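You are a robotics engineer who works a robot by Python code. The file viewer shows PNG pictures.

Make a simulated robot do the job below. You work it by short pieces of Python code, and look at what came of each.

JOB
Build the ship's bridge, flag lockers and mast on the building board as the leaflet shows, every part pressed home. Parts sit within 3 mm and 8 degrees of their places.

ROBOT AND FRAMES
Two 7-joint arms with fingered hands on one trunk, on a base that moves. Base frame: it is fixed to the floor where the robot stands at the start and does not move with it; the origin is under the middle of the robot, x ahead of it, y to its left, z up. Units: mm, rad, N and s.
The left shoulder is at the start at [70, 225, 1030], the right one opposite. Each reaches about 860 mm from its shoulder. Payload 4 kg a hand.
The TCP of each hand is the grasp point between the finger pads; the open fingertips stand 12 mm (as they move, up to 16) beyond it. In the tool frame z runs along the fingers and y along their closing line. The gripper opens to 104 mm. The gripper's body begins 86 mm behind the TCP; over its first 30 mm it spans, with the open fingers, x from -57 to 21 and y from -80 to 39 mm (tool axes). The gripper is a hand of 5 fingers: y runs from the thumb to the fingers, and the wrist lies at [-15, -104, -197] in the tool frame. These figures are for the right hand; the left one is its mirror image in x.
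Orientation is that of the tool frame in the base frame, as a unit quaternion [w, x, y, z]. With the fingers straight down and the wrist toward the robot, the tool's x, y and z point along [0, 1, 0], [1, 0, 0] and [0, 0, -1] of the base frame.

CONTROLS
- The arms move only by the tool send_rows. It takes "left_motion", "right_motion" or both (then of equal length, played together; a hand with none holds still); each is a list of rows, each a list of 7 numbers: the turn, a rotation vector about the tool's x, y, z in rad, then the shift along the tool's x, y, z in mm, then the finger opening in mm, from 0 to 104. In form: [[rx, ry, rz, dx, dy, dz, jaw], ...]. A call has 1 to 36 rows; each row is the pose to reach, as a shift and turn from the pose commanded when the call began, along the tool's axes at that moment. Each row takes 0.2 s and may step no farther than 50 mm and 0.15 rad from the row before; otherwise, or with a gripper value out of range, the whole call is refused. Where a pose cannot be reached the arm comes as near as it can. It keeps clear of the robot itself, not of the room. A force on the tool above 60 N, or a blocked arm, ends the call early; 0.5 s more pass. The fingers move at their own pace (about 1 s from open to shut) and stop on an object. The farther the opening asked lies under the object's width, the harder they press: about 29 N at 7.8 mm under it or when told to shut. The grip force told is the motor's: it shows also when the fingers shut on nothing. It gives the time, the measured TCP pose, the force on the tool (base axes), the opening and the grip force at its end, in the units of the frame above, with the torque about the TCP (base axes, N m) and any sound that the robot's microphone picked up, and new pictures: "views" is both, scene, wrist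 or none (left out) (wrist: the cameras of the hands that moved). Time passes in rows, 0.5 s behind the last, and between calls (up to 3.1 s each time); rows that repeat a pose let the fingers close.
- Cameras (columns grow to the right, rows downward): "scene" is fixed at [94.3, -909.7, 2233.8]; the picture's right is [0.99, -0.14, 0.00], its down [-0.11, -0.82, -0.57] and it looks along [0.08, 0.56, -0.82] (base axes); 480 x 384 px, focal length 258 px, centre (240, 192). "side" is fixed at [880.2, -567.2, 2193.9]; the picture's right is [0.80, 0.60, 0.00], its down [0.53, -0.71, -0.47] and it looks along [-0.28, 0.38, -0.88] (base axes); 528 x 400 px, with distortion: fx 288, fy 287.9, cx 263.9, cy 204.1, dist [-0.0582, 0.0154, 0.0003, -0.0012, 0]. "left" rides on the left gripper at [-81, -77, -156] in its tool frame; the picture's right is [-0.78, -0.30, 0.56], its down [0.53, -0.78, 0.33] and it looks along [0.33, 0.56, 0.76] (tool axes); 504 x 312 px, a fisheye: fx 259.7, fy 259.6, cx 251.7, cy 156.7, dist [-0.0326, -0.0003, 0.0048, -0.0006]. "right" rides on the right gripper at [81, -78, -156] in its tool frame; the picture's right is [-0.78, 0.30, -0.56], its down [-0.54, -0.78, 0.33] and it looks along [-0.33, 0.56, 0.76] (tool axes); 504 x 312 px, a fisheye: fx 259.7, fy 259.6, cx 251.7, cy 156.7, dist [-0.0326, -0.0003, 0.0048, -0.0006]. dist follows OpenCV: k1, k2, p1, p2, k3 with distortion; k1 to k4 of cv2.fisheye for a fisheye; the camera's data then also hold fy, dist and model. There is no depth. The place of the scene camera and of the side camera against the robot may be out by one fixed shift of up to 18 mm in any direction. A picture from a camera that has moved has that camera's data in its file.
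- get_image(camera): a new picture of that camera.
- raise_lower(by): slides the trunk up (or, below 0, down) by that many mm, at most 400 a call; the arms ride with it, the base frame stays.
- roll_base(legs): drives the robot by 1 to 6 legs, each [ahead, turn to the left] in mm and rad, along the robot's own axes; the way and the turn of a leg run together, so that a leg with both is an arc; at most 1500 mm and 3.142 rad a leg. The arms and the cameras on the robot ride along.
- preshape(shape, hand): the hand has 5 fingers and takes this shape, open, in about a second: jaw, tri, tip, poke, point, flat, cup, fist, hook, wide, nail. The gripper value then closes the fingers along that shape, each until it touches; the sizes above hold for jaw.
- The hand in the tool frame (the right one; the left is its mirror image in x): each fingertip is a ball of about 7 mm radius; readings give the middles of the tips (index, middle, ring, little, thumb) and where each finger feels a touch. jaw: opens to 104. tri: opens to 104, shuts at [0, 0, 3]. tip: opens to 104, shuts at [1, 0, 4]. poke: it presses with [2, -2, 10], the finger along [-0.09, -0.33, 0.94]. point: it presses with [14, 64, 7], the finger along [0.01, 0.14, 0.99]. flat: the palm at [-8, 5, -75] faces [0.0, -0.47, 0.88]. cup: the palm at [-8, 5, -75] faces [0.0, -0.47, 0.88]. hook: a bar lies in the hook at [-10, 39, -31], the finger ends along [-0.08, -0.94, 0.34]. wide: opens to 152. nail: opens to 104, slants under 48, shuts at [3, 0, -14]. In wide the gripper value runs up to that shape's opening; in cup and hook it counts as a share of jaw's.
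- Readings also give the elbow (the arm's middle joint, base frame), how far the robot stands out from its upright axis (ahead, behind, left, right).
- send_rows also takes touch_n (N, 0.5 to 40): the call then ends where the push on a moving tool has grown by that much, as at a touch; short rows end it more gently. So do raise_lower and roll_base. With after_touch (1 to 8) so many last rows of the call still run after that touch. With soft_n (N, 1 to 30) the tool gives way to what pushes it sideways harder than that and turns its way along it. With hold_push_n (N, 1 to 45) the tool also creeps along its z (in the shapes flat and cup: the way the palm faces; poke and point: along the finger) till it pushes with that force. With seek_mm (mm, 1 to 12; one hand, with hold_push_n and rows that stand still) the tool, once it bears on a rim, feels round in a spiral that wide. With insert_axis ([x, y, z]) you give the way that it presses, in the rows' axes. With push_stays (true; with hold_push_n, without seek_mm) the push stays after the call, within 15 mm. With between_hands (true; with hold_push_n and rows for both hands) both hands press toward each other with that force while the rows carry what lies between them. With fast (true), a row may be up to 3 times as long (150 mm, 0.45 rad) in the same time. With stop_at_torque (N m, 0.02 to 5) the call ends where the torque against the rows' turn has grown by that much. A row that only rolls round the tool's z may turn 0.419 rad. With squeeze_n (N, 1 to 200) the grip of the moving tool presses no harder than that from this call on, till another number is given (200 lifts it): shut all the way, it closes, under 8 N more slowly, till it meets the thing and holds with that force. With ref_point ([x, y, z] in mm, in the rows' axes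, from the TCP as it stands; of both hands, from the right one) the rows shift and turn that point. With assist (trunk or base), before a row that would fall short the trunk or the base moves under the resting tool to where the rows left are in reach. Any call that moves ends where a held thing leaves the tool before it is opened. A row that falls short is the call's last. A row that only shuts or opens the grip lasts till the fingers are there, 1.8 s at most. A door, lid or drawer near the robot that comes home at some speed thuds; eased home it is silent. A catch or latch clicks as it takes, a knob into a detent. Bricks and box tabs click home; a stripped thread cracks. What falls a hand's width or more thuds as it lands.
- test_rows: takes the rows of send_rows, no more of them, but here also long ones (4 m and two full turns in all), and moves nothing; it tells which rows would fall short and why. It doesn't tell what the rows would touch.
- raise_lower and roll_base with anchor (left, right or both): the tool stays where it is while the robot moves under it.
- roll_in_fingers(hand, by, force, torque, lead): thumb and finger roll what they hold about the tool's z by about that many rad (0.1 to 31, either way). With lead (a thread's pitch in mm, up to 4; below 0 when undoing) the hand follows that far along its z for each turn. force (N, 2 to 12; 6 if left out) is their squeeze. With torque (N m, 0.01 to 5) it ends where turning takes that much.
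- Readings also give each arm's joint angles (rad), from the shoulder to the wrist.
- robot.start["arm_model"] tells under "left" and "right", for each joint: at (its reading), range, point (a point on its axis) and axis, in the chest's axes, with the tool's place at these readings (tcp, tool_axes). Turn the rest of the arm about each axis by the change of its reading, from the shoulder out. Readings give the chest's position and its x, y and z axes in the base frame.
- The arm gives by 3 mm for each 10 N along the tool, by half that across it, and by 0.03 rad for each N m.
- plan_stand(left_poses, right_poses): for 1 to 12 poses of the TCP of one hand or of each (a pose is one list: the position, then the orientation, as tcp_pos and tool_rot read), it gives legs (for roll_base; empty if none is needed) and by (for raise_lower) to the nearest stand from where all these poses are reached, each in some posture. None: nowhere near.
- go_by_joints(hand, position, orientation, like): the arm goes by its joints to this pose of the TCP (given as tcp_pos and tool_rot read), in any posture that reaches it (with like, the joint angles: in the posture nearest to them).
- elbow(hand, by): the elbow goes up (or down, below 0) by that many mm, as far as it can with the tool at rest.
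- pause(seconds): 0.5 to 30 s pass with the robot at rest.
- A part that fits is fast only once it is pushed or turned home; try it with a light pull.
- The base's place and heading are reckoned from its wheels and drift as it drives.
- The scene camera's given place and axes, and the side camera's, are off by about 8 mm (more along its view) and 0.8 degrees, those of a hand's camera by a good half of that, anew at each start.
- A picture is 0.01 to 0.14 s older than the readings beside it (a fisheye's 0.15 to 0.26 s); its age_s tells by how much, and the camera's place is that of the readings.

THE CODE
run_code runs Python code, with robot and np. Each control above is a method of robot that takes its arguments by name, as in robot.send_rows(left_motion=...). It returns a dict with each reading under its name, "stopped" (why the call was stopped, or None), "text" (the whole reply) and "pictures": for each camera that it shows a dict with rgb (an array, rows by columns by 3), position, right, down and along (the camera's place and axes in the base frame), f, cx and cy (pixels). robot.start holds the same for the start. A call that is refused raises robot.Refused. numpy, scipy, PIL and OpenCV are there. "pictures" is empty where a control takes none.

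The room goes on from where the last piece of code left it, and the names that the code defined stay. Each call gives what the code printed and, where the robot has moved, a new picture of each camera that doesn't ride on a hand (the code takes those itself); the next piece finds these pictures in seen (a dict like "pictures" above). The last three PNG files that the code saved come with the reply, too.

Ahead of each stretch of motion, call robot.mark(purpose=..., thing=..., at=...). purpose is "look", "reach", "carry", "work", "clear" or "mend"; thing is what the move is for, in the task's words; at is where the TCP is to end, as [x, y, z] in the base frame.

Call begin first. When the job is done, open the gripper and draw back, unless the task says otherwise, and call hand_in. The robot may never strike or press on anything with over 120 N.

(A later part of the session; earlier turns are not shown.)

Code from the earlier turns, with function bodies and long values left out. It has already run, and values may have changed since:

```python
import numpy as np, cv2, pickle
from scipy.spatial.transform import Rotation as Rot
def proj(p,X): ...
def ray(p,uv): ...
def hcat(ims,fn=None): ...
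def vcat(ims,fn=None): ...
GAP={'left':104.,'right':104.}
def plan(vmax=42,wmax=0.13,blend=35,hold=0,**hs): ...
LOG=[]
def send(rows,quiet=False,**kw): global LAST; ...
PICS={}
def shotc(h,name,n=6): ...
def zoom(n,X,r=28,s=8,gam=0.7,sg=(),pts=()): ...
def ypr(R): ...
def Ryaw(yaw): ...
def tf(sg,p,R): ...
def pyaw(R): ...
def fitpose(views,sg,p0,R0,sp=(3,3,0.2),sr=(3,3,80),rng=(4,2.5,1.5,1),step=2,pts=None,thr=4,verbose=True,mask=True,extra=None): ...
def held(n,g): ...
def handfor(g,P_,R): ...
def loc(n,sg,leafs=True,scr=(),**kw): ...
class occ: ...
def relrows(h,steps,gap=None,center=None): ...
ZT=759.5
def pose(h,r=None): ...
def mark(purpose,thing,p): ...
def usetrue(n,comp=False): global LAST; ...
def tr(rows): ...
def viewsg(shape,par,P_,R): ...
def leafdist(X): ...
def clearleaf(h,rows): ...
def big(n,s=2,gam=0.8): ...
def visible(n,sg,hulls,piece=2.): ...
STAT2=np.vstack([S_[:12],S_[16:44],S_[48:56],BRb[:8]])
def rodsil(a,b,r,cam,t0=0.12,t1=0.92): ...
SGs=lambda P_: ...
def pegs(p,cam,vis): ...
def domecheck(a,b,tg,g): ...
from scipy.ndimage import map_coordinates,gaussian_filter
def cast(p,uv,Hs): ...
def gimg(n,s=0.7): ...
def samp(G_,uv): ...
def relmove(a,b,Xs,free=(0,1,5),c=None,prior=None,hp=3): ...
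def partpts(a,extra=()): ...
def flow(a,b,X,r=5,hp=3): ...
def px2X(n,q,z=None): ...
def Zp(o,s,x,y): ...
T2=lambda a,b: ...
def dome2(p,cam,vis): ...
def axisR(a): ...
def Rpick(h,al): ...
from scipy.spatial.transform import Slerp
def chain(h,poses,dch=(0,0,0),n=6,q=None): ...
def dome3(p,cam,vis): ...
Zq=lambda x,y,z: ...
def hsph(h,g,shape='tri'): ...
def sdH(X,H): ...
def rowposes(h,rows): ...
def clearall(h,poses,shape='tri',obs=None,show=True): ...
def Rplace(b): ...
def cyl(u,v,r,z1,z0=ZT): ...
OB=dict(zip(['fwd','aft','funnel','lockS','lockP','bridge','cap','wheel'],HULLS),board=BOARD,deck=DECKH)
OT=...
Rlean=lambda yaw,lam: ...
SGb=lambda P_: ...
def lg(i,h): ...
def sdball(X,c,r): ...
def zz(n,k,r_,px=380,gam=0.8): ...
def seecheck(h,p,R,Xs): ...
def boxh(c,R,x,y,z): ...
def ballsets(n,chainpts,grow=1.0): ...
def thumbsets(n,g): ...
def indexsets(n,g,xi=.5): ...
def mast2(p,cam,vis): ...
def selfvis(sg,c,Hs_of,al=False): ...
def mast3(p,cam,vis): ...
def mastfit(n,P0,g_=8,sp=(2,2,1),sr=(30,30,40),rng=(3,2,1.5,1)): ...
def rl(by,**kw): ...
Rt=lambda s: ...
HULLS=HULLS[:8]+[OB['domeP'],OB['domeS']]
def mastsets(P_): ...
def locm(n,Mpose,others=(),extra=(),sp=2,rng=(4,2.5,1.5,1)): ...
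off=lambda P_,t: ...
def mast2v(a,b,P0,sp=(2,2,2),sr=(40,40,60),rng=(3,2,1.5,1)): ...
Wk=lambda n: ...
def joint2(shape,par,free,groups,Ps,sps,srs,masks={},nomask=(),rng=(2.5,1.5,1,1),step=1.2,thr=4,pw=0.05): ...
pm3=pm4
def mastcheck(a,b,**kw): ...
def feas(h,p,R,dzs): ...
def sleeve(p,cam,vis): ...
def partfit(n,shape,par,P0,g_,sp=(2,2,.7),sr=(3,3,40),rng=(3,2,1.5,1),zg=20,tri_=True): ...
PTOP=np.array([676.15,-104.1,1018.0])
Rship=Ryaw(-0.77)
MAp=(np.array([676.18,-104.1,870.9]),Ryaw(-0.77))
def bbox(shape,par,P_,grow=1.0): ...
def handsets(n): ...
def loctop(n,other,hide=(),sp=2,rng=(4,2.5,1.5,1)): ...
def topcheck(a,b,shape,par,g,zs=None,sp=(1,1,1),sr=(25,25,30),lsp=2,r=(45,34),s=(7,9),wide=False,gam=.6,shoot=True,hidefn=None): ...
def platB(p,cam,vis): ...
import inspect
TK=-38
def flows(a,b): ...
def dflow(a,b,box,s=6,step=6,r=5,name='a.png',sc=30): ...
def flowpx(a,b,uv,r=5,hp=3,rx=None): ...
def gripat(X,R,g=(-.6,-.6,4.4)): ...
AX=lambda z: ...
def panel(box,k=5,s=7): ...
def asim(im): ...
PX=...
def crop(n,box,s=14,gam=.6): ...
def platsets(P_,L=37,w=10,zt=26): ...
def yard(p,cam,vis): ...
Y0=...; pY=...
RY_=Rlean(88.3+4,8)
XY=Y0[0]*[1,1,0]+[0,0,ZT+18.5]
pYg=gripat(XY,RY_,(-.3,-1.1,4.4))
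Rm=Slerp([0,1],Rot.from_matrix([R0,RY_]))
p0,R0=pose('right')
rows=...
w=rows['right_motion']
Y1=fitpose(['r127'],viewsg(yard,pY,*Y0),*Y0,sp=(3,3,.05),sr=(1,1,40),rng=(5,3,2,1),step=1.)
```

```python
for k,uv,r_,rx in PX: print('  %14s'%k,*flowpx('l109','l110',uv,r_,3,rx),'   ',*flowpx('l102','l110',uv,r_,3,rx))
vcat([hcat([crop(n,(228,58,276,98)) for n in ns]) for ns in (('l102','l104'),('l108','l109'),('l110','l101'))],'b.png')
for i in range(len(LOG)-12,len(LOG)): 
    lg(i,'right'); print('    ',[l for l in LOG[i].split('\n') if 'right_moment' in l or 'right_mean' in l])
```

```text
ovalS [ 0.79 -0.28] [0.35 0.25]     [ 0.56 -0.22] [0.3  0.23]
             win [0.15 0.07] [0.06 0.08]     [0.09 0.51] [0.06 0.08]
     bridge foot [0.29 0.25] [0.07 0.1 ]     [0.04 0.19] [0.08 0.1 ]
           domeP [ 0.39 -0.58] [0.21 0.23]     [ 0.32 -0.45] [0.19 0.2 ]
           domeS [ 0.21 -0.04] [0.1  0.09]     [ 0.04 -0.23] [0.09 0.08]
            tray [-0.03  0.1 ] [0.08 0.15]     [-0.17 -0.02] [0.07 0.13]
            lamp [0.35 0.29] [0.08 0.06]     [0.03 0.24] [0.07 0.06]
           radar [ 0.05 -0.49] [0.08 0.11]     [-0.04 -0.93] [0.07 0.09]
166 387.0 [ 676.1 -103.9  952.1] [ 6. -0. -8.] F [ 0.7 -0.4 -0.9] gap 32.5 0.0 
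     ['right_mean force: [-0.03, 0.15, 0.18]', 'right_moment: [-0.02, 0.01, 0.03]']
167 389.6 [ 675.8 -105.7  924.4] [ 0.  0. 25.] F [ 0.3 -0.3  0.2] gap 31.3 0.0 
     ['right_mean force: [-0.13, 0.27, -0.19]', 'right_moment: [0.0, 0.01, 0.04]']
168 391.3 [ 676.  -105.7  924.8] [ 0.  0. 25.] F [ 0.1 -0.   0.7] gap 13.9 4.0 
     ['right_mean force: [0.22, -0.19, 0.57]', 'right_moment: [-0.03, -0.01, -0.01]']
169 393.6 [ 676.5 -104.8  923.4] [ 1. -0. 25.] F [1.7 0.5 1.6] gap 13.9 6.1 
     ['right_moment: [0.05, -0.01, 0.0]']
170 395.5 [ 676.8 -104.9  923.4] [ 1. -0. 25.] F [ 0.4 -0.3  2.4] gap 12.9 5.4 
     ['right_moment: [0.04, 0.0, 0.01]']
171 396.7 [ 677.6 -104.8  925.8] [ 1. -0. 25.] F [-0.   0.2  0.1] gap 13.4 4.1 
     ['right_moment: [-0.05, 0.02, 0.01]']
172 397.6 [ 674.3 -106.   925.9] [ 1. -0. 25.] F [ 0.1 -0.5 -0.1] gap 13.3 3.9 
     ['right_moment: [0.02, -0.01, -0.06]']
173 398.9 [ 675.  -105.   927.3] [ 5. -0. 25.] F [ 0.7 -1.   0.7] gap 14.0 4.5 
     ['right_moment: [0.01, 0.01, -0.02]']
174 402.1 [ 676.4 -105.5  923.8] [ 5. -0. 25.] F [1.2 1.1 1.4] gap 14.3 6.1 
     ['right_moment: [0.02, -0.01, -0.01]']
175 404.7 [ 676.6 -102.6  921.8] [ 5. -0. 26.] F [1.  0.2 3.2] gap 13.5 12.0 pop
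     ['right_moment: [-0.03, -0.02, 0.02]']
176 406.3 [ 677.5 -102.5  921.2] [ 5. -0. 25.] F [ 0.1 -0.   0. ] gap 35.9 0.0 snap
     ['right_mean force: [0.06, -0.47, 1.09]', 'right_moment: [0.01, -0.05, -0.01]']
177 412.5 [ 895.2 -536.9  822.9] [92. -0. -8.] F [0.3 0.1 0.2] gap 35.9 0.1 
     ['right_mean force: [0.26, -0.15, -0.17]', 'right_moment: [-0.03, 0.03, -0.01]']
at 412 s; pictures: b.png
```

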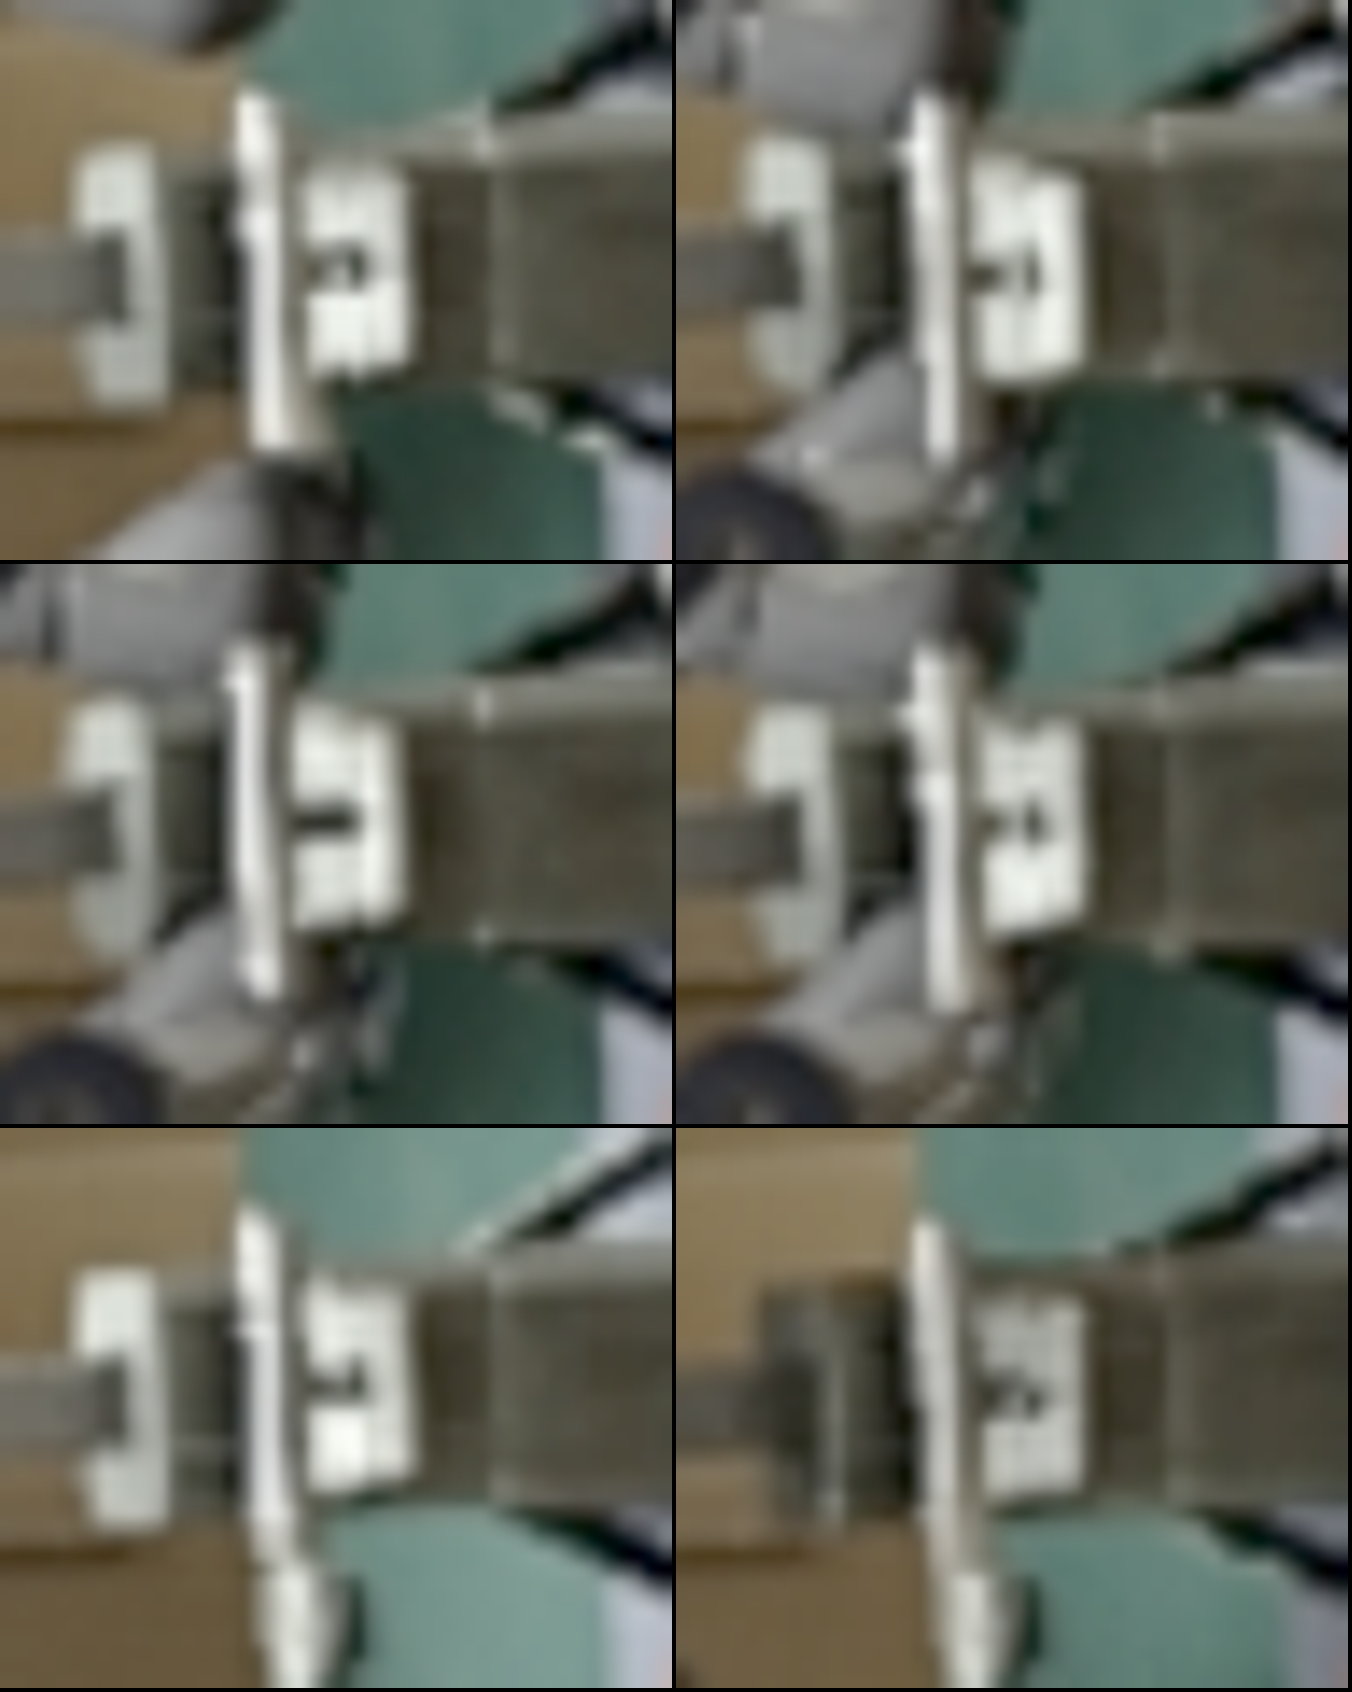

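```python
usetrue('r127')
XY=Y1[0]*[1,1,0]+[0,0,ZT+18.0]; pYg=gripat(XY,RY_,(-.3,-1.1,4.4)); d=pYg-pose('right')[0]; print(d)
mark('reach','long yard',pYg)
r=send(relrows('right',[([d[0]*t,d[1]*t,-14*t],None,32) for t in (.5,1,1)]))
r=rl(float(d[2]+14),touch_n=3); TK+=float(d[2]+14)
shotc('right','r128',4); loc('r128',visible('r128',STAT2,HULLS),True,sp=2,rng=(4,2.5,1.5,1))
Y2,g_=partfit('r128',yard,pY,Y1,32,sp=(3,3,.3),sr=(1,1,40),zg=18)
vcat([hcat([big('r128',1.5),zoom('r128',Y0[0]+[0,0,15],55,6,.8,sg=tf(viewsg(yard,pY,*Y2)('r128'),*Y2))])],'a.png')
```

```text
true r127 [ 894.86 -534.93  823.19] [92.36 -0.22 -8.08]
[  3.2   -1.38 -41.38]
t 413.6 stopped  
  right T [ 898.63 -537.33  809.1 ] ypr [92.23 -0.16 -8.03] F [ 0.7  -0.09  0.3 ] Fm  gap 32.1 grip 0.0 q [0.833, 0.574, -0.716, 0.463, 1.63, -1.354, -2.129] 
   touch None
t 416.0 stopped  
  left T [774.37 -13.31 925.2 ] ypr [-126.12   -0.01   45.99] F [-0.35 -0.53  0.  ] Fm  gap 28.7 grip 0.1 q [1.011, 1.143, -1.59, 1.943, -0.937, 0.51, 0.77] 
   touch None
  right T [ 898.47 -539.46  781.5 ] ypr [92.23 -0.16 -8.03] F [-0.31  0.39  0.2 ] Fm  gap 34.0 grip 0.1 q [0.836, 0.576, -0.731, 0.457, 1.646, -1.351, -2.135] 
   touch None
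None ['trunk travel left (down, up): [-777.0, 163.0]', 'chest position: [362.3, -63.0, 1283.0]']
loc r128 leaf 15 screws 0 edges 0 None shift [-1.04  0.78 -1.37] [-1.28  1.22  1.09] tcp true [ 899.13 -535.59  781.36] read [ 898.47 -539.46  781.5 ] [ 900.45 -536.27  782.96]
pose [ 899.17 -537.14  758.92] ypr [-1.69 -0.04 -0.3 ] d [ 0.16  0.24  0.06 -0.02 -0.24 -1.64] sd [0.19 0.15 0.27 0.99 0.99 1.44] [(393, 0.3)]
grip point in hand [ 0.66 -1.47  4.38] axis [-0.14  0.01 -0.99] x [-0.07  1.    0.02]
at 416 s; pictures: scene, side, a.png
```

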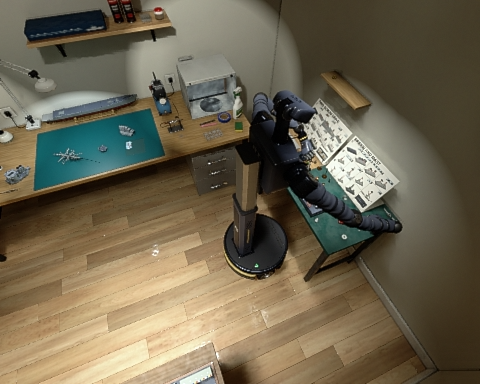

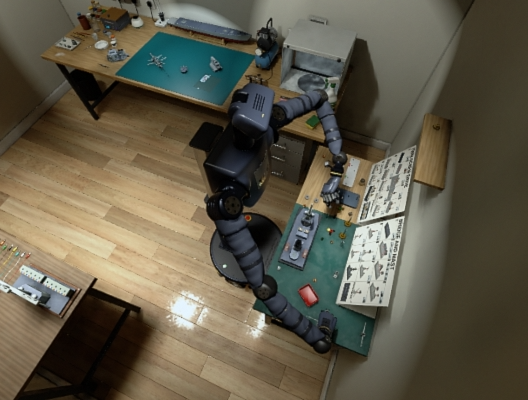

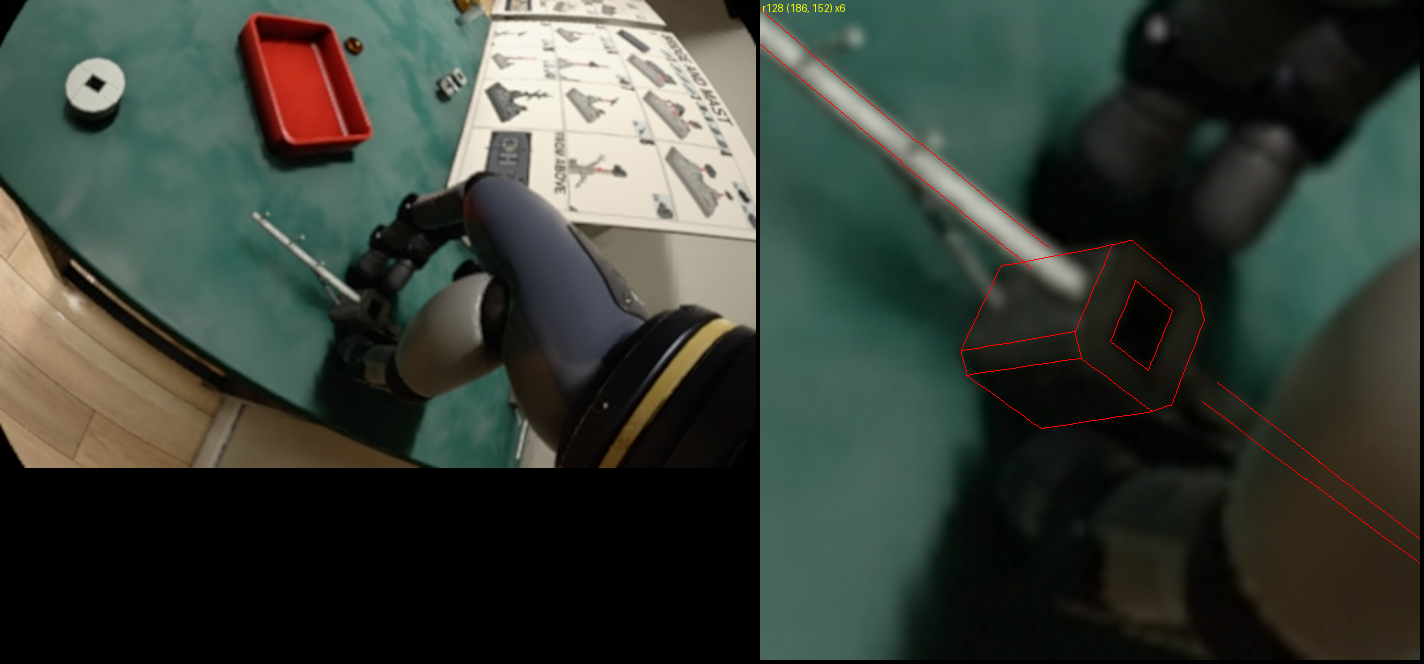

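```python
usetrue('r128')
r=send({'right_motion':[[0,0,0,0,0,0,0]]*2},squeeze_n=6)
shotc('right','r129',4); loc('r129',visible('r129',STAT2,HULLS),True,sp=2,rng=(4,2.5,1.5,1))
Y3,gY=partfit('r129',yard,pY,Y2,PICS['r129']['gap'],sp=(2,2,.5),sr=(8,8,60),zg=18)
vcat([hcat([zoom('r129',Y0[0]+[0,0,15],60,6,.55,sg=tf(viewsg(yard,pY,*Y3)('r129'),*Y3) if o else ()) for o in (1,0)])],'a.png')
```

```text
true r128 [ 899.13 -535.59  781.36] [92.3  -0.16 -8.08]
t 417.7 stopped  
  right T [ 898.47 -539.46  781.6 ] ypr [92.23 -0.16 -8.03] F [ 0.27  0.24 -0.2 ] Fm [ 0.07 -0.08  0.18] gap 14.5 grip 4.1 q [0.836, 0.576, -0.731, 0.457, 1.646, -1.351, -2.135] 
   touch [[7.7, 7.4, 4.8], [-6.0, 7.7, 3.0], None, None, [0.0, -10.2, 2.8]]
loc r129 leaf 15 screws 0 edges 0 None shift [-1.08  0.48 -1.41] [-1.3   0.61  0.96] tcp true [ 899.22 -535.82  781.37] read [ 898.47 -539.46  781.6 ] [ 900.47 -536.19  782.95]
pose [ 900.05 -538.15  758.49] ypr [-3.19 -0.52 -0.12] d [  0.88  -1.01  -0.43   2.65  -8.59 -26.03] sd [0.28 0.24 0.43 5.79 5.8  3.71] [(212, 0.37)]
grip point in hand [ 0.12 -2.32  4.91] axis [-0.13  0.01 -0.99] x [-0.09  1.    0.02]
at 418 s; pictures: scene, side, a.png
```

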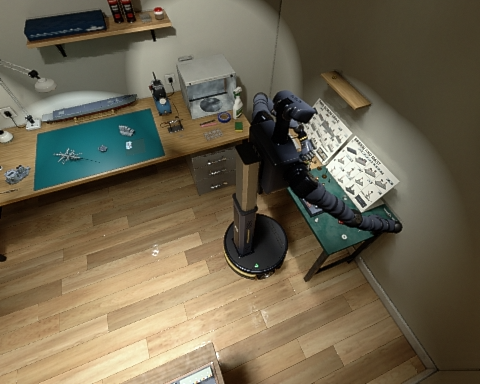

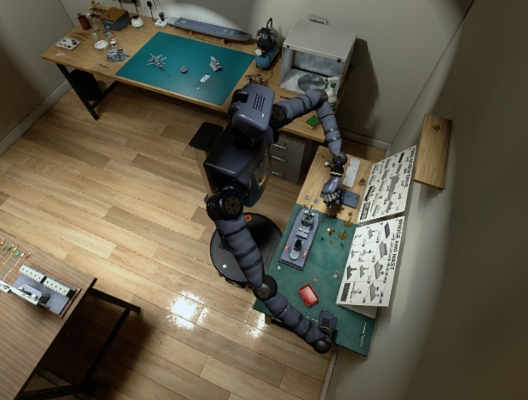

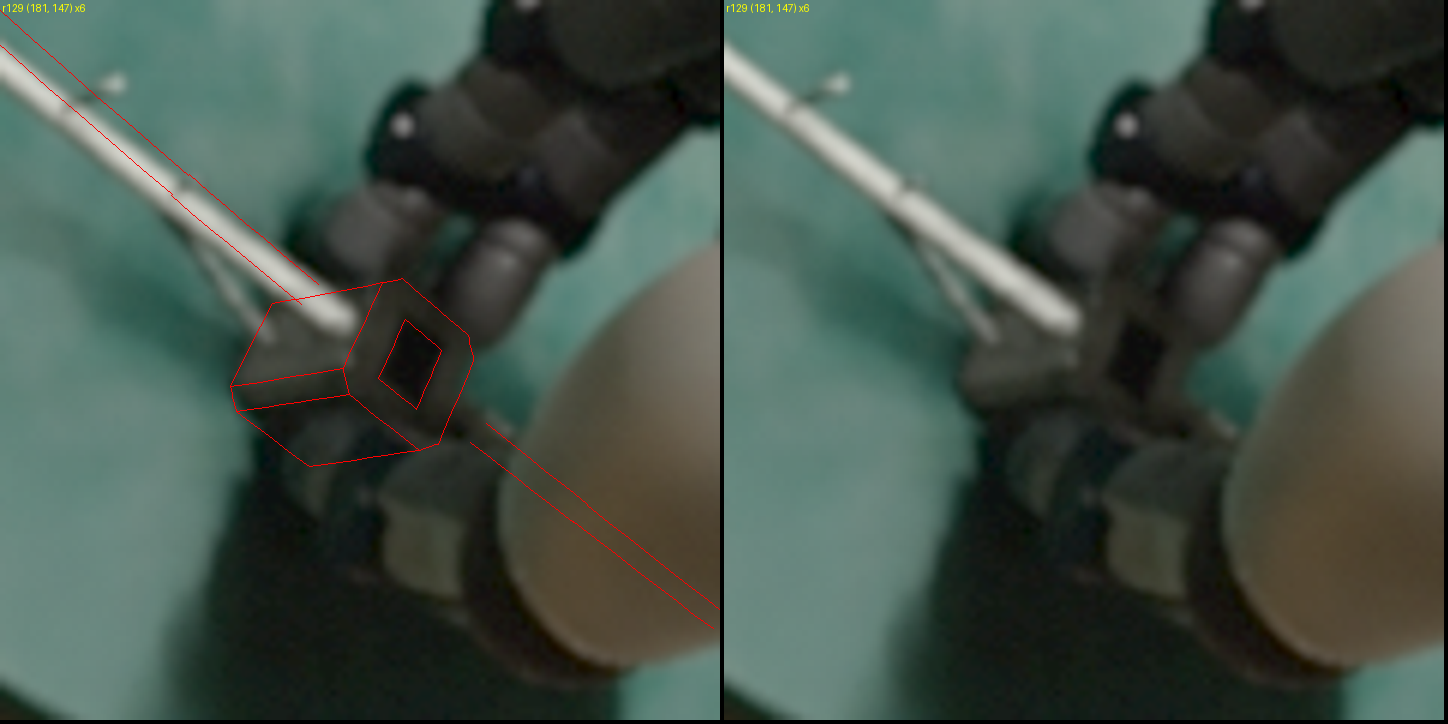

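```python
Y3,gY=partfit('r129',yard,pY,(Y2[0],Ryaw(2.5)),PICS['r129']['gap'],sp=(1.5,1.5,.4),sr=(8,8,60),zg=18,rng=(2.5,1.5,1,1))
vcat([hcat([zoom('r129',Y0[0]+[-15,0,15],70,5,.55,sg=tf(viewsg(yard,pY,*Y3)('r129'),*Y3) if o else ()) for o in (1,0)])],'a.png')
usetrue('r129')
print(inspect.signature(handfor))
pH,RH=handfor(gY,PTOP+[0,0,12],Rship); print(pH,ypr(RH))
p0,R0=pose('right')
rows=plan(vmax=42,wmax=.13,blend=30,hold=2,right=[(p0+[-3,0,45],R0,0),(np.array([800,-400,1010.]),RH,0),(pH+[10,-50,22],RH,0),(pH,RH,0)])
print(len(rows['right_motion'])); clearall('right',rowposes('right',rows),'tri',obs=OB|OT); print(clearleaf('right',rows['right_motion'])); print(tr(rows))
ends=[leafdist(p+R@(gY[0]+gY[1]@[0,s*76,21]))[0] for p,R,g in rowposes('right',rows) for s in(-1,1)]; print('yard end to leaflet',min(ends))
print(seecheck('left',*pose('left'),[PTOP,PTOP+[0,0,40],PTOP+[70,0,35],PTOP+[-70,0,35]]))
```

```text
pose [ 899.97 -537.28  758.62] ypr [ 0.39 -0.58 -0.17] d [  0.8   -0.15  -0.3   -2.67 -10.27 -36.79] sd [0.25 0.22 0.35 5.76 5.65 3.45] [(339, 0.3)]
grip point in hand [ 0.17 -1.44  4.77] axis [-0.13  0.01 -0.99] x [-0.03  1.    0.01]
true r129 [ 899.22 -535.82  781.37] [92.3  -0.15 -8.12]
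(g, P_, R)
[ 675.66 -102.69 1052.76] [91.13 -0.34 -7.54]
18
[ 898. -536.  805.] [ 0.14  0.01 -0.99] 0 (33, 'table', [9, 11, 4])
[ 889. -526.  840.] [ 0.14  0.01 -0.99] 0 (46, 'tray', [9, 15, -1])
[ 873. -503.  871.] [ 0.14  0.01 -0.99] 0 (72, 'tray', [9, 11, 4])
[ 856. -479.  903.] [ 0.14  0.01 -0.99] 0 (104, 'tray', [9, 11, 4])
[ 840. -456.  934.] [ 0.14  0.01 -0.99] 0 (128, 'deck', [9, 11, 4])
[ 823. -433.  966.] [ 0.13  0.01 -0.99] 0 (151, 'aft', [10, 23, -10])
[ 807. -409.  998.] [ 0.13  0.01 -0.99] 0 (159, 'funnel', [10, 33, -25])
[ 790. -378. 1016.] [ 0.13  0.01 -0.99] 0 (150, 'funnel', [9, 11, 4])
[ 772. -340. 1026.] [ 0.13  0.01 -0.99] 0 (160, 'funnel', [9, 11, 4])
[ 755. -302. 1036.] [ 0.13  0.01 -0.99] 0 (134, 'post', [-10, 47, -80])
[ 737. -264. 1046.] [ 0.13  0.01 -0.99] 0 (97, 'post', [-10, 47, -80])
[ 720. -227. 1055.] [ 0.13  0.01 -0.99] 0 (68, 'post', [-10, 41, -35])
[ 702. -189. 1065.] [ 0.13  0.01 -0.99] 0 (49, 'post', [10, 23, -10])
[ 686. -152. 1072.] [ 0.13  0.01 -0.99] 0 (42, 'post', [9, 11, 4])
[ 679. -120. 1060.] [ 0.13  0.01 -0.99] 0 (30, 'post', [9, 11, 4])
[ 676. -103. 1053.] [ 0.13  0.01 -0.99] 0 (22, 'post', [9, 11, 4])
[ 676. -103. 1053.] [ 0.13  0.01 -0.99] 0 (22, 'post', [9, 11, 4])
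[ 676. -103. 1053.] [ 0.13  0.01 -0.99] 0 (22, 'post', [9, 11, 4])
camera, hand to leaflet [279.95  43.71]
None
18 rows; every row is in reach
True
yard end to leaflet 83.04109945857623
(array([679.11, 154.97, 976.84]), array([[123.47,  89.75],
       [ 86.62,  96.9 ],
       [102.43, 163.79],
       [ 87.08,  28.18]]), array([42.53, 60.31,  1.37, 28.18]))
at 418 s; pictures: scene, side, a.png
```

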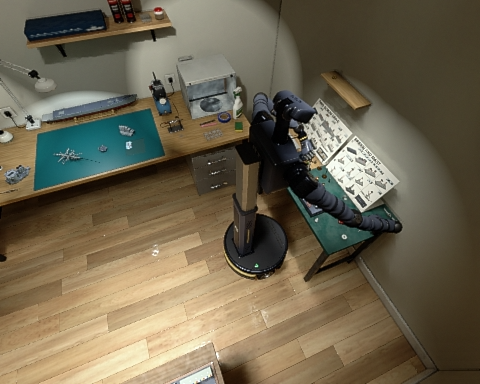

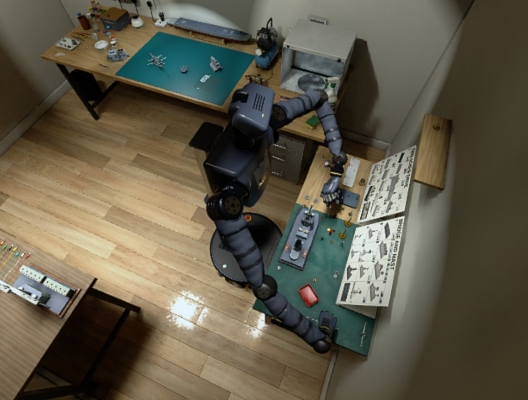

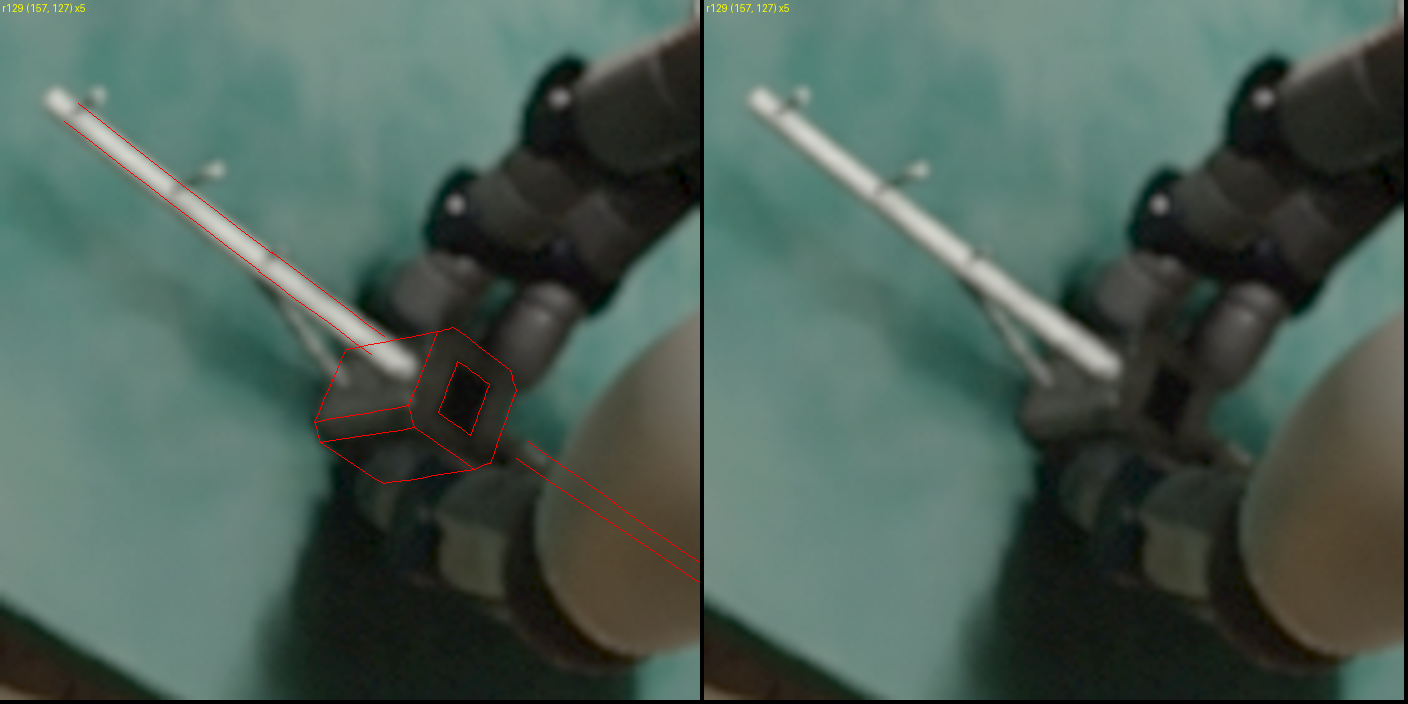

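```python
mark('carry','long yard',pH)
w=rows['right_motion']; w.insert(0,[x*.35 for x in w[0][:6]]+[0])
r=send(rows)
Yh=topcheck('r130','l111',yard,pY,gY,lsp=4,r=(60,60),s=(5,5),hidefn=lambda P_:[np.array([P_[0]+P_[1]@[a,b,c] for a in(-11,11) for b in(-11,11) for c in(-1,25)]),np.array([P_[0]+P_[1]@[a,b,c] for a in(-3,3) for b in(-78,78) for c in(10,32)])])
```

```text
t 421.8 stopped  
  right T [ 675.82 -104.88 1053.5 ] ypr [90.83 -0.24 -7.33] F [ 0.3   0.33 -0.5 ] Fm [ 0.18  0.27 -0.45] gap 11.7 grip 5.7 q [0.92, 0.349, -1.061, 2.232, 1.072, -1.459, -0.051] 
   touch [[6.6, 7.3, 4.9], [-6.2, 6.7, 4.4], None, None, [-0.1, -10.6, 3.3]]
loc r130 leaf 3 screws 3 edges 260 0.19 shift [-1.11 -1.35 -0.25] [-2.33  0.71  0.54] tcp true [ 675.14 -103.49 1052.47] read [ 675.82 -104.88 1053.5 ] [ 676.39 -101.84 1052.99]
loc l111 leaf 4 screws 7 edges 260 0.2 shift [-1.57  0.14  1.69] [ 4.42 -1.43  0.83] tcp true [772.95 -12.33 925.3 ] read [774.35 -13.41 925.1 ] [774.29 -12.8  924.23]
held (array([-0.59, -0.9 , 11.71]), array([-0.26,  0.18, -0.23]))
pose [ 675.4  -106.   1030.33] ypr [-1.72 -0.82 -1.47] d [ -0.15  -1.     0.61 -21.37 -16.82 -12.68] sd [0.08 0.11 0.06 5.84 1.35 1.68] [(179, 0.32), (207, 0.22)]
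part to post top (array([-0.75, -1.9 , 12.33]), array([-1.48, -0.79, -0.96])) in hand [ 0.09 -1.   -0.63]
post seen at that height [ 0.04  0.14 -0.58] tilt [-0.02 -0.02 -0.23]
at 422 s; pictures: scene, side, a.png
```

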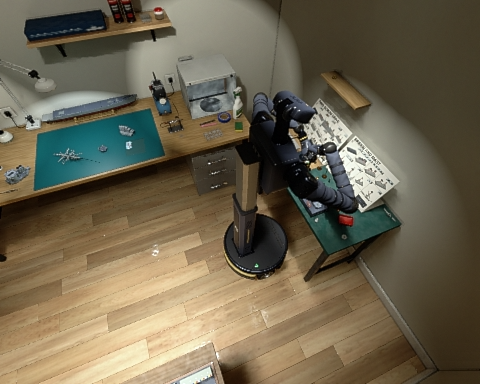

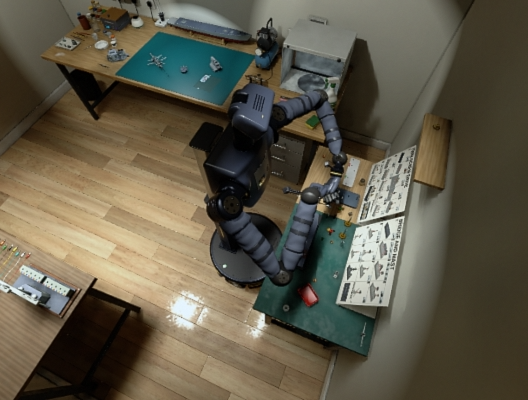

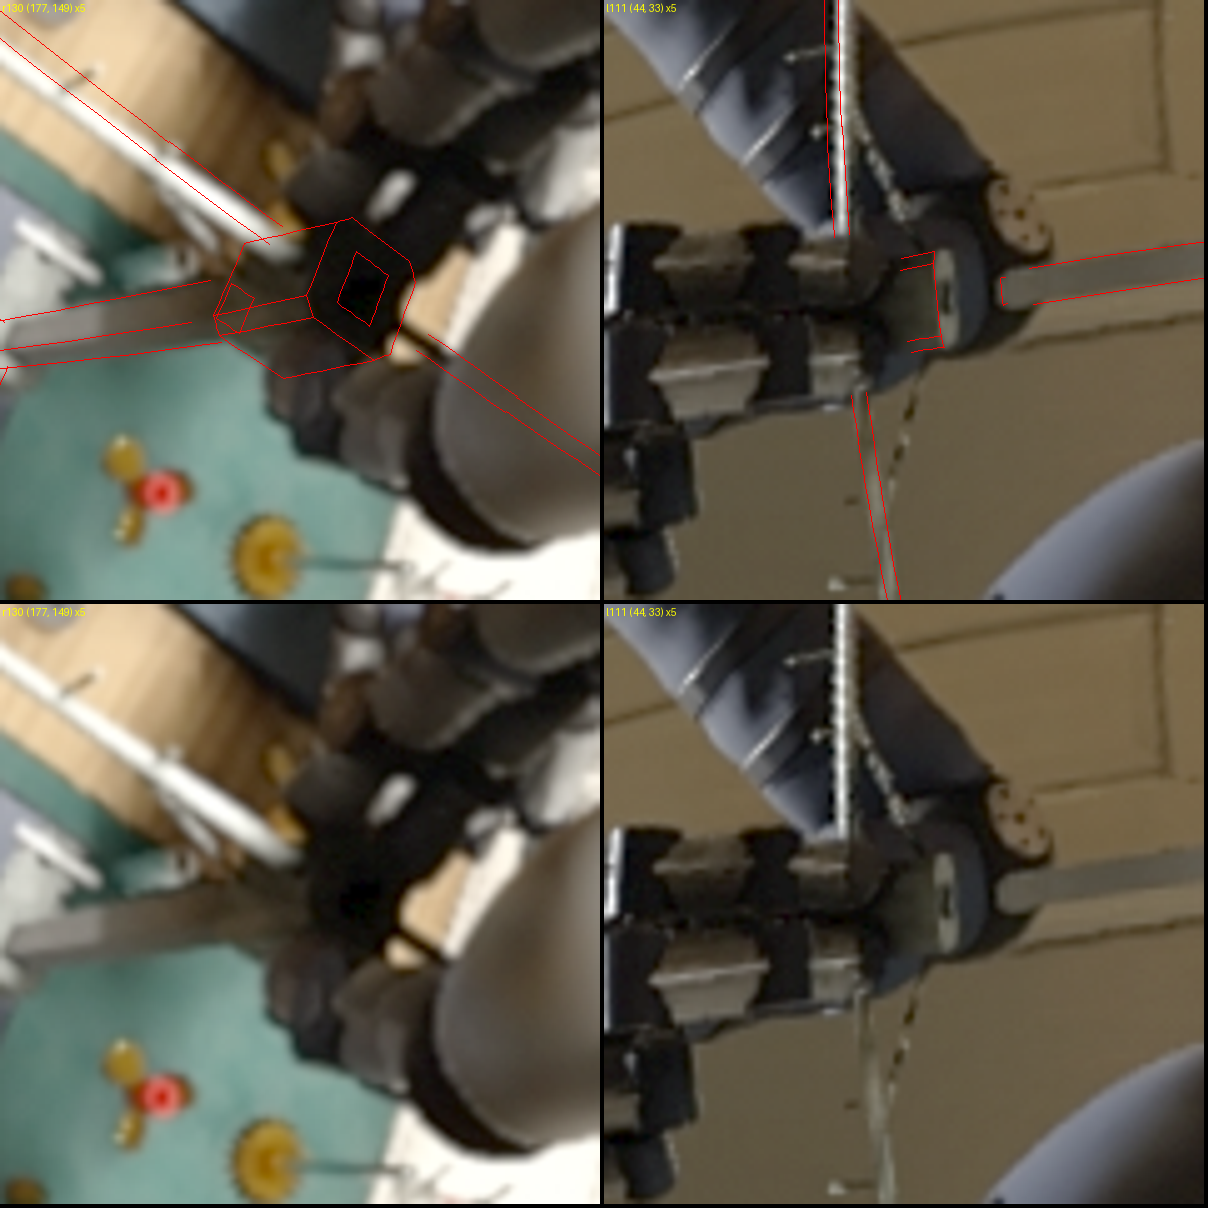

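```python
def ysets(P_,L=78): return [np.array([P_[0]+P_[1]@[a,b,c] for a in(-11,11) for b in(-11,11) for c in(-1,25)]),np.array([P_[0]+P_[1]@[a,b,c] for a in(-3,3) for b in(-L,L) for c in(10,32)])]
def fit2(a,b,shape,par,P0,sp=(1,1,1),sr=(20,25,40),rng=(2.5,1.5,1,1),thr=3,hb=(0,1,3),verbose=True):
    with occ(a,*thumbsets(a,PICS[a]['gap'])):
        with occ(b,*[handsets(a)[i] for i in hb]): return fitpose([a,b],viewsg(shape,par,*P0),*P0,sp=sp,sr=sr,rng=rng,step=.8,mask=False,thr=thr,verbose=verbose)
H_=held('r130',gY)
for dy,dv in ((2,-1),(3,-.5),(1.5,-1.8)):
    Yh=fit2('r130','l111',yard,pY,(H_[0]+[0,dv,0],Ryaw(dy)@Ryaw(0).T@H_[1])); print(off(Yh,(PTOP,Rship)))
def show2(a,b,shape,par,P_,r=(45,34),s=(7,9),gam=(.4,.6),dz=8,M_=None):
    M_=M_ or MAp
    vcat([hcat([zoom(m,P_[0]+[0,0,dz],r_,s_,g_,sg=np.vstack([tf(viewsg(shape,par,*P_)(m),*P_),tf(viewsg(mast3,pm3,*M_)(m),*M_)]) if o else ()) for m,r_,s_,g_ in zip((a,b),r,s,gam)]) for o in(1,0)],'a.png')
show2('r130','l111',yard,pY,Yh,r=(50,28),s=(7,12))
```

```text
pose [ 675.64 -105.62 1029.87] ypr [ 0.09 -1.06  0.76] d [  0.08   0.38   0.16  18.17 -21.32 -15.69] sd [0.08 0.1  0.06 4.95 1.49 1.58] [(322, 0.27), (212, 0.3)]
(array([-0.51, -1.52, 11.87]), array([ 0.76, -1.06,  0.87]))
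pose [ 676.05 -105.42 1029.53] ypr [-0.42 -2.34  0.64] d [  0.5    0.08  -0.18  16.43 -43.68 -41.93] sd [0.07 0.11 0.06 5.3  1.39 1.56] [(324, 0.28), (212, 0.25)]
(array([-0.1 , -1.32, 11.53]), array([ 0.62, -2.35,  0.36]))
pose [ 675.63 -105.63 1029.88] ypr [ 0.06 -1.06  0.81] d [  0.08   1.17   0.16  18.86 -21.49  -7.55] sd [0.08 0.1  0.06 4.92 1.49 1.59] [(323, 0.27), (214, 0.3)]
(array([-0.52, -1.53, 11.88]), array([ 0.8 , -1.07,  0.84]))
at 422 s; pictures: a.png
```

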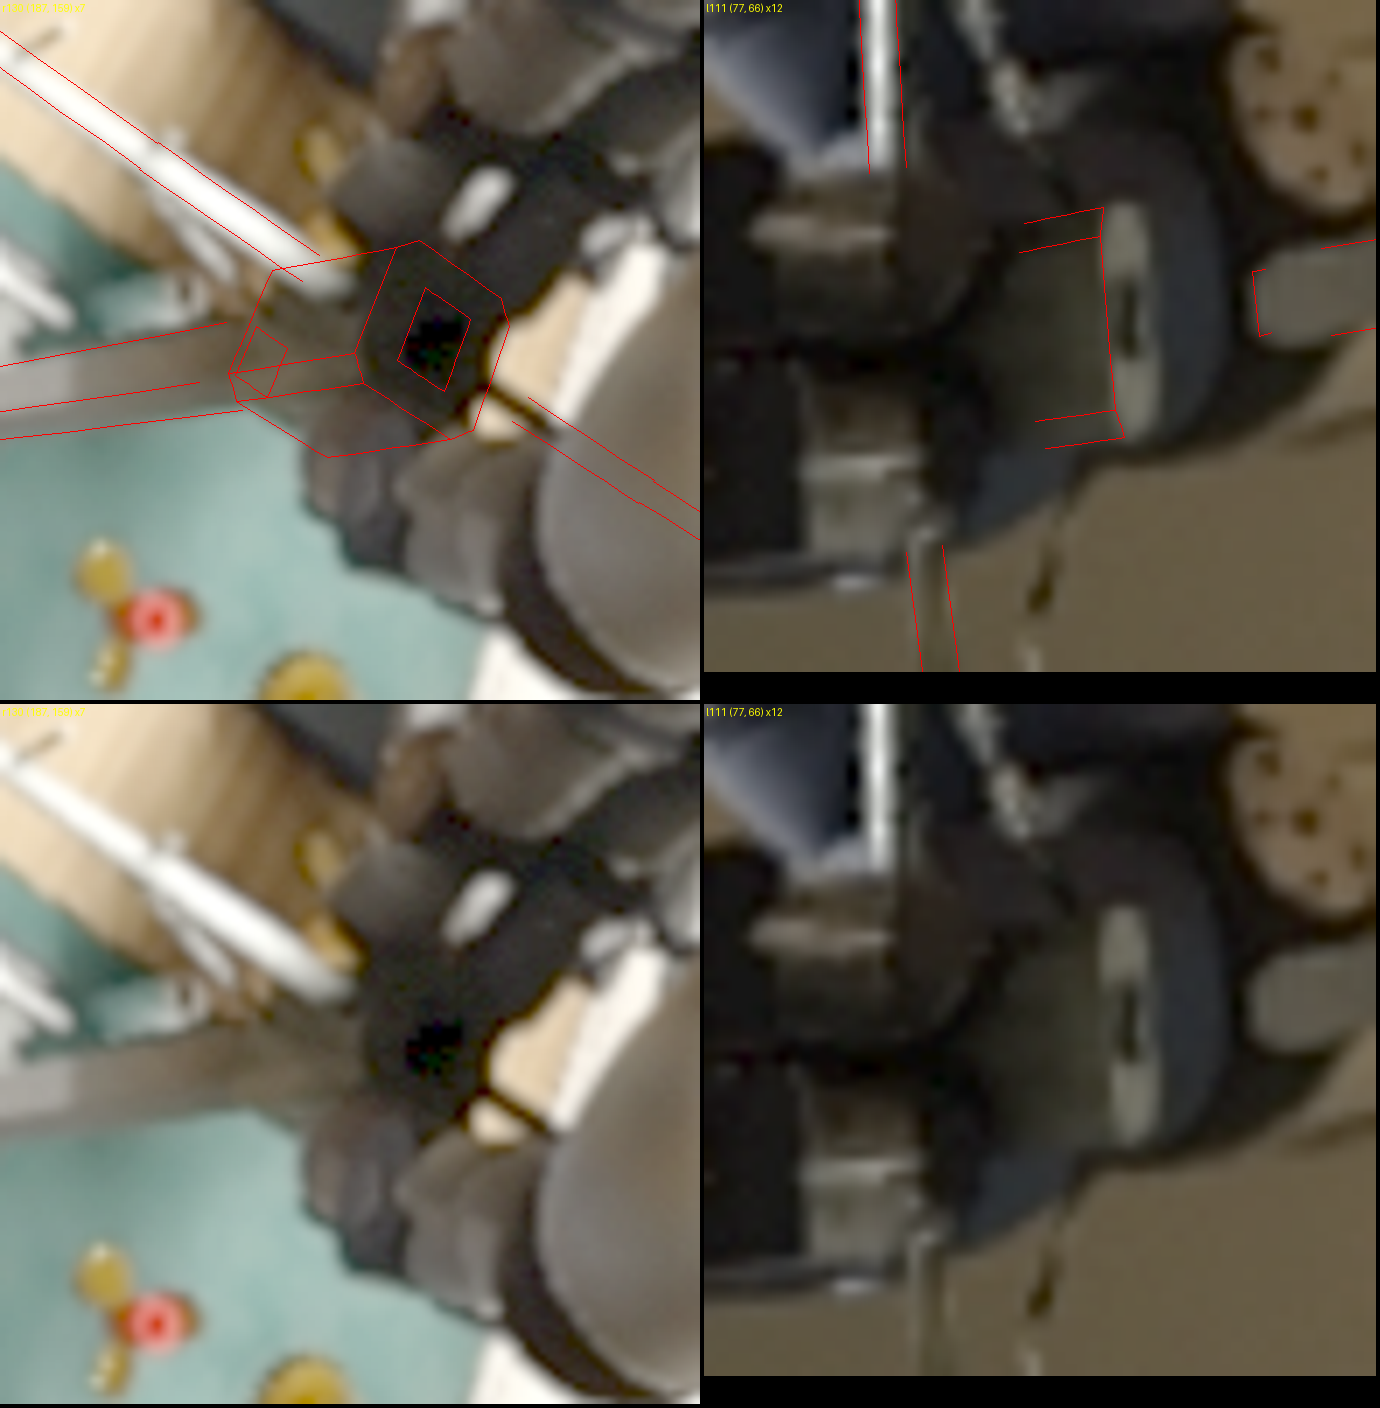

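```python
def blob(n,uv,r=3,sign=1):
    G_=gimg(n,0.6)-gimg(n,2.5); uv=np.array(uv,float)
    ys,xs=np.mgrid[int(uv[1])-r:int(uv[1])+r+1,int(uv[0])-r:int(uv[0])+r+1]; A=sign*G_[ys,xs]; i=np.unravel_index(A.argmax(),A.shape); c=np.array([xs[i],ys[i]],float)
    for _ in range(6):
        g=np.array([(x,y) for y in(-1.5,-.75,0,.75,1.5) for x in(-1.5,-.75,0,.75,1.5)]); w=np.clip(sign*map_coordinates(G_,[(c+g)[:,1],(c+g)[:,0]],order=3),0,None)**2; c=c+(g*w[:,None]).sum(0)/w.sum()
    return c
def onplane(n,uv,P0,nrm):
    o=PICS[n]['position']; d=ray(PICS[n],np.array(uv,float)); d=np.ravel(d); return o+d*((P0-o)@nrm)/(d@nrm)
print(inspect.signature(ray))
# antenna tips on the table
for n,P_,uvs in (('r129',Y3,[(157+98/5,127+96/5),(157+217/5,127+170/5),(157+276/5,127+252/5)]),('r128',Y2,[(186+(852-760)/6,152+38/6),(186+(935-760)/6,152+138/6)])):
    for uv in uvs:
        c=blob(n,uv,2); X=onplane(n,c,P_[0],P_[1][:,0]); print(n,c,np.round(P_[1].T@(X-P_[0]),2))
for uv in ((44+(790-604)/5,33+58/5),(44+(836-604)/5,33+584/5),(44+(816-604)/5,33+132/5)):
    c=blob('l111',uv,2); X=onplane('l111',c,Yh[0],Yh[1][:,0]); print(c,X,np.round(Yh[1].T@(X-Yh[0]),2))
vcat([hcat([crop('l111',(60,10,130,175),6),crop('r130',(150,130,260,240),8,.8)])],'a.png')
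```

```text
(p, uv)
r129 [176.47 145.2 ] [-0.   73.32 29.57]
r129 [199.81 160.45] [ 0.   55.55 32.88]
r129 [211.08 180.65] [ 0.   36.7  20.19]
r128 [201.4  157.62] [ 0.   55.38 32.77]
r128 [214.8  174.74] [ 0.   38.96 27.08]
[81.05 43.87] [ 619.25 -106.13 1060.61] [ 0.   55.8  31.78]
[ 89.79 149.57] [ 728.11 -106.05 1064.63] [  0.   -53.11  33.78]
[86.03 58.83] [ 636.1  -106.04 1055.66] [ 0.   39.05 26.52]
at 422 s; pictures: a.png
```

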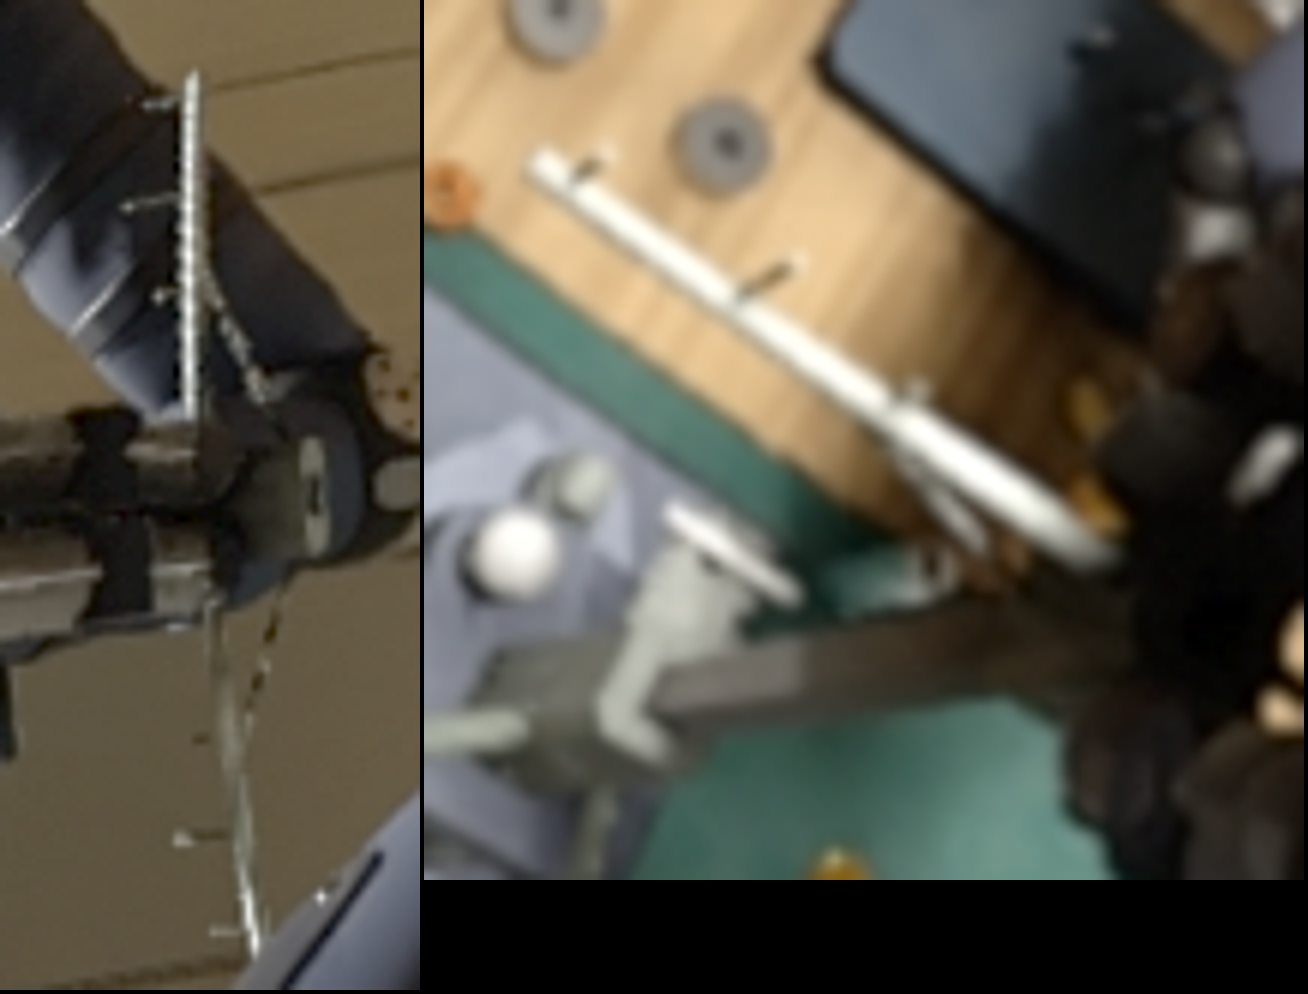

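```python
Yh=fit2('r130','l111',yard,pY,(H_[0]+[0,-.5,0],Ryaw(3)@Ryaw(0).T@H_[1]),verbose=False)
def ptres(n,P_,Xl,r=2,sign=1):
    uv=proj(PICS[n],P_[0]+P_[1]@np.array(Xl,float)); c=blob(n,np.round(uv),r,sign); return c,np.round(c-uv,2)
for n,Xl in (('r130',(0,55.2,32.8)),('r130',(0,73.1,29.6)),('r130',(0,39,27)),('l111',(0,55.2,32.8)),('l111',(0,-55.2,32.8)),('l111',(0,39,27))): print(n,Xl,*ptres(n,Yh,Xl))
print(off(Yh,(PTOP,Rship)))
X=onplane('l111',blob('l111',(77+(1130-704)/12,66+325/12),1,-1),Yh[0],Yh[1][:,0]); print('hole',X-PTOP)
show2('r130','l111',yard,pY,Yh,r=(70,28),s=(5,12))
```

```text
r130 (0, 55.2, 32.8) [196.71 161.89] [ 0.57 -0.87]
r130 (0, 73.1, 29.6) [172.73 148.1 ] [ 0.24 -0.06]
r130 (0, 39, 27) [211.32 178.53] [0.4  0.21]
l111 (0, 55.2, 32.8) [81.05 43.87] [-0.29 -0.05]
l111 (0, -55.2, 32.8) [ 89.79 149.57] [-0.42 -1.5 ]
l111 (0, 39, 27) [86.03 58.83] [-0.49  0.35]
(array([-0.1 , -1.32, 11.53]), array([ 0.62, -2.35,  0.36]))
hole [-0.13 -1.34 12.83]
at 422 s; pictures: a.png
```

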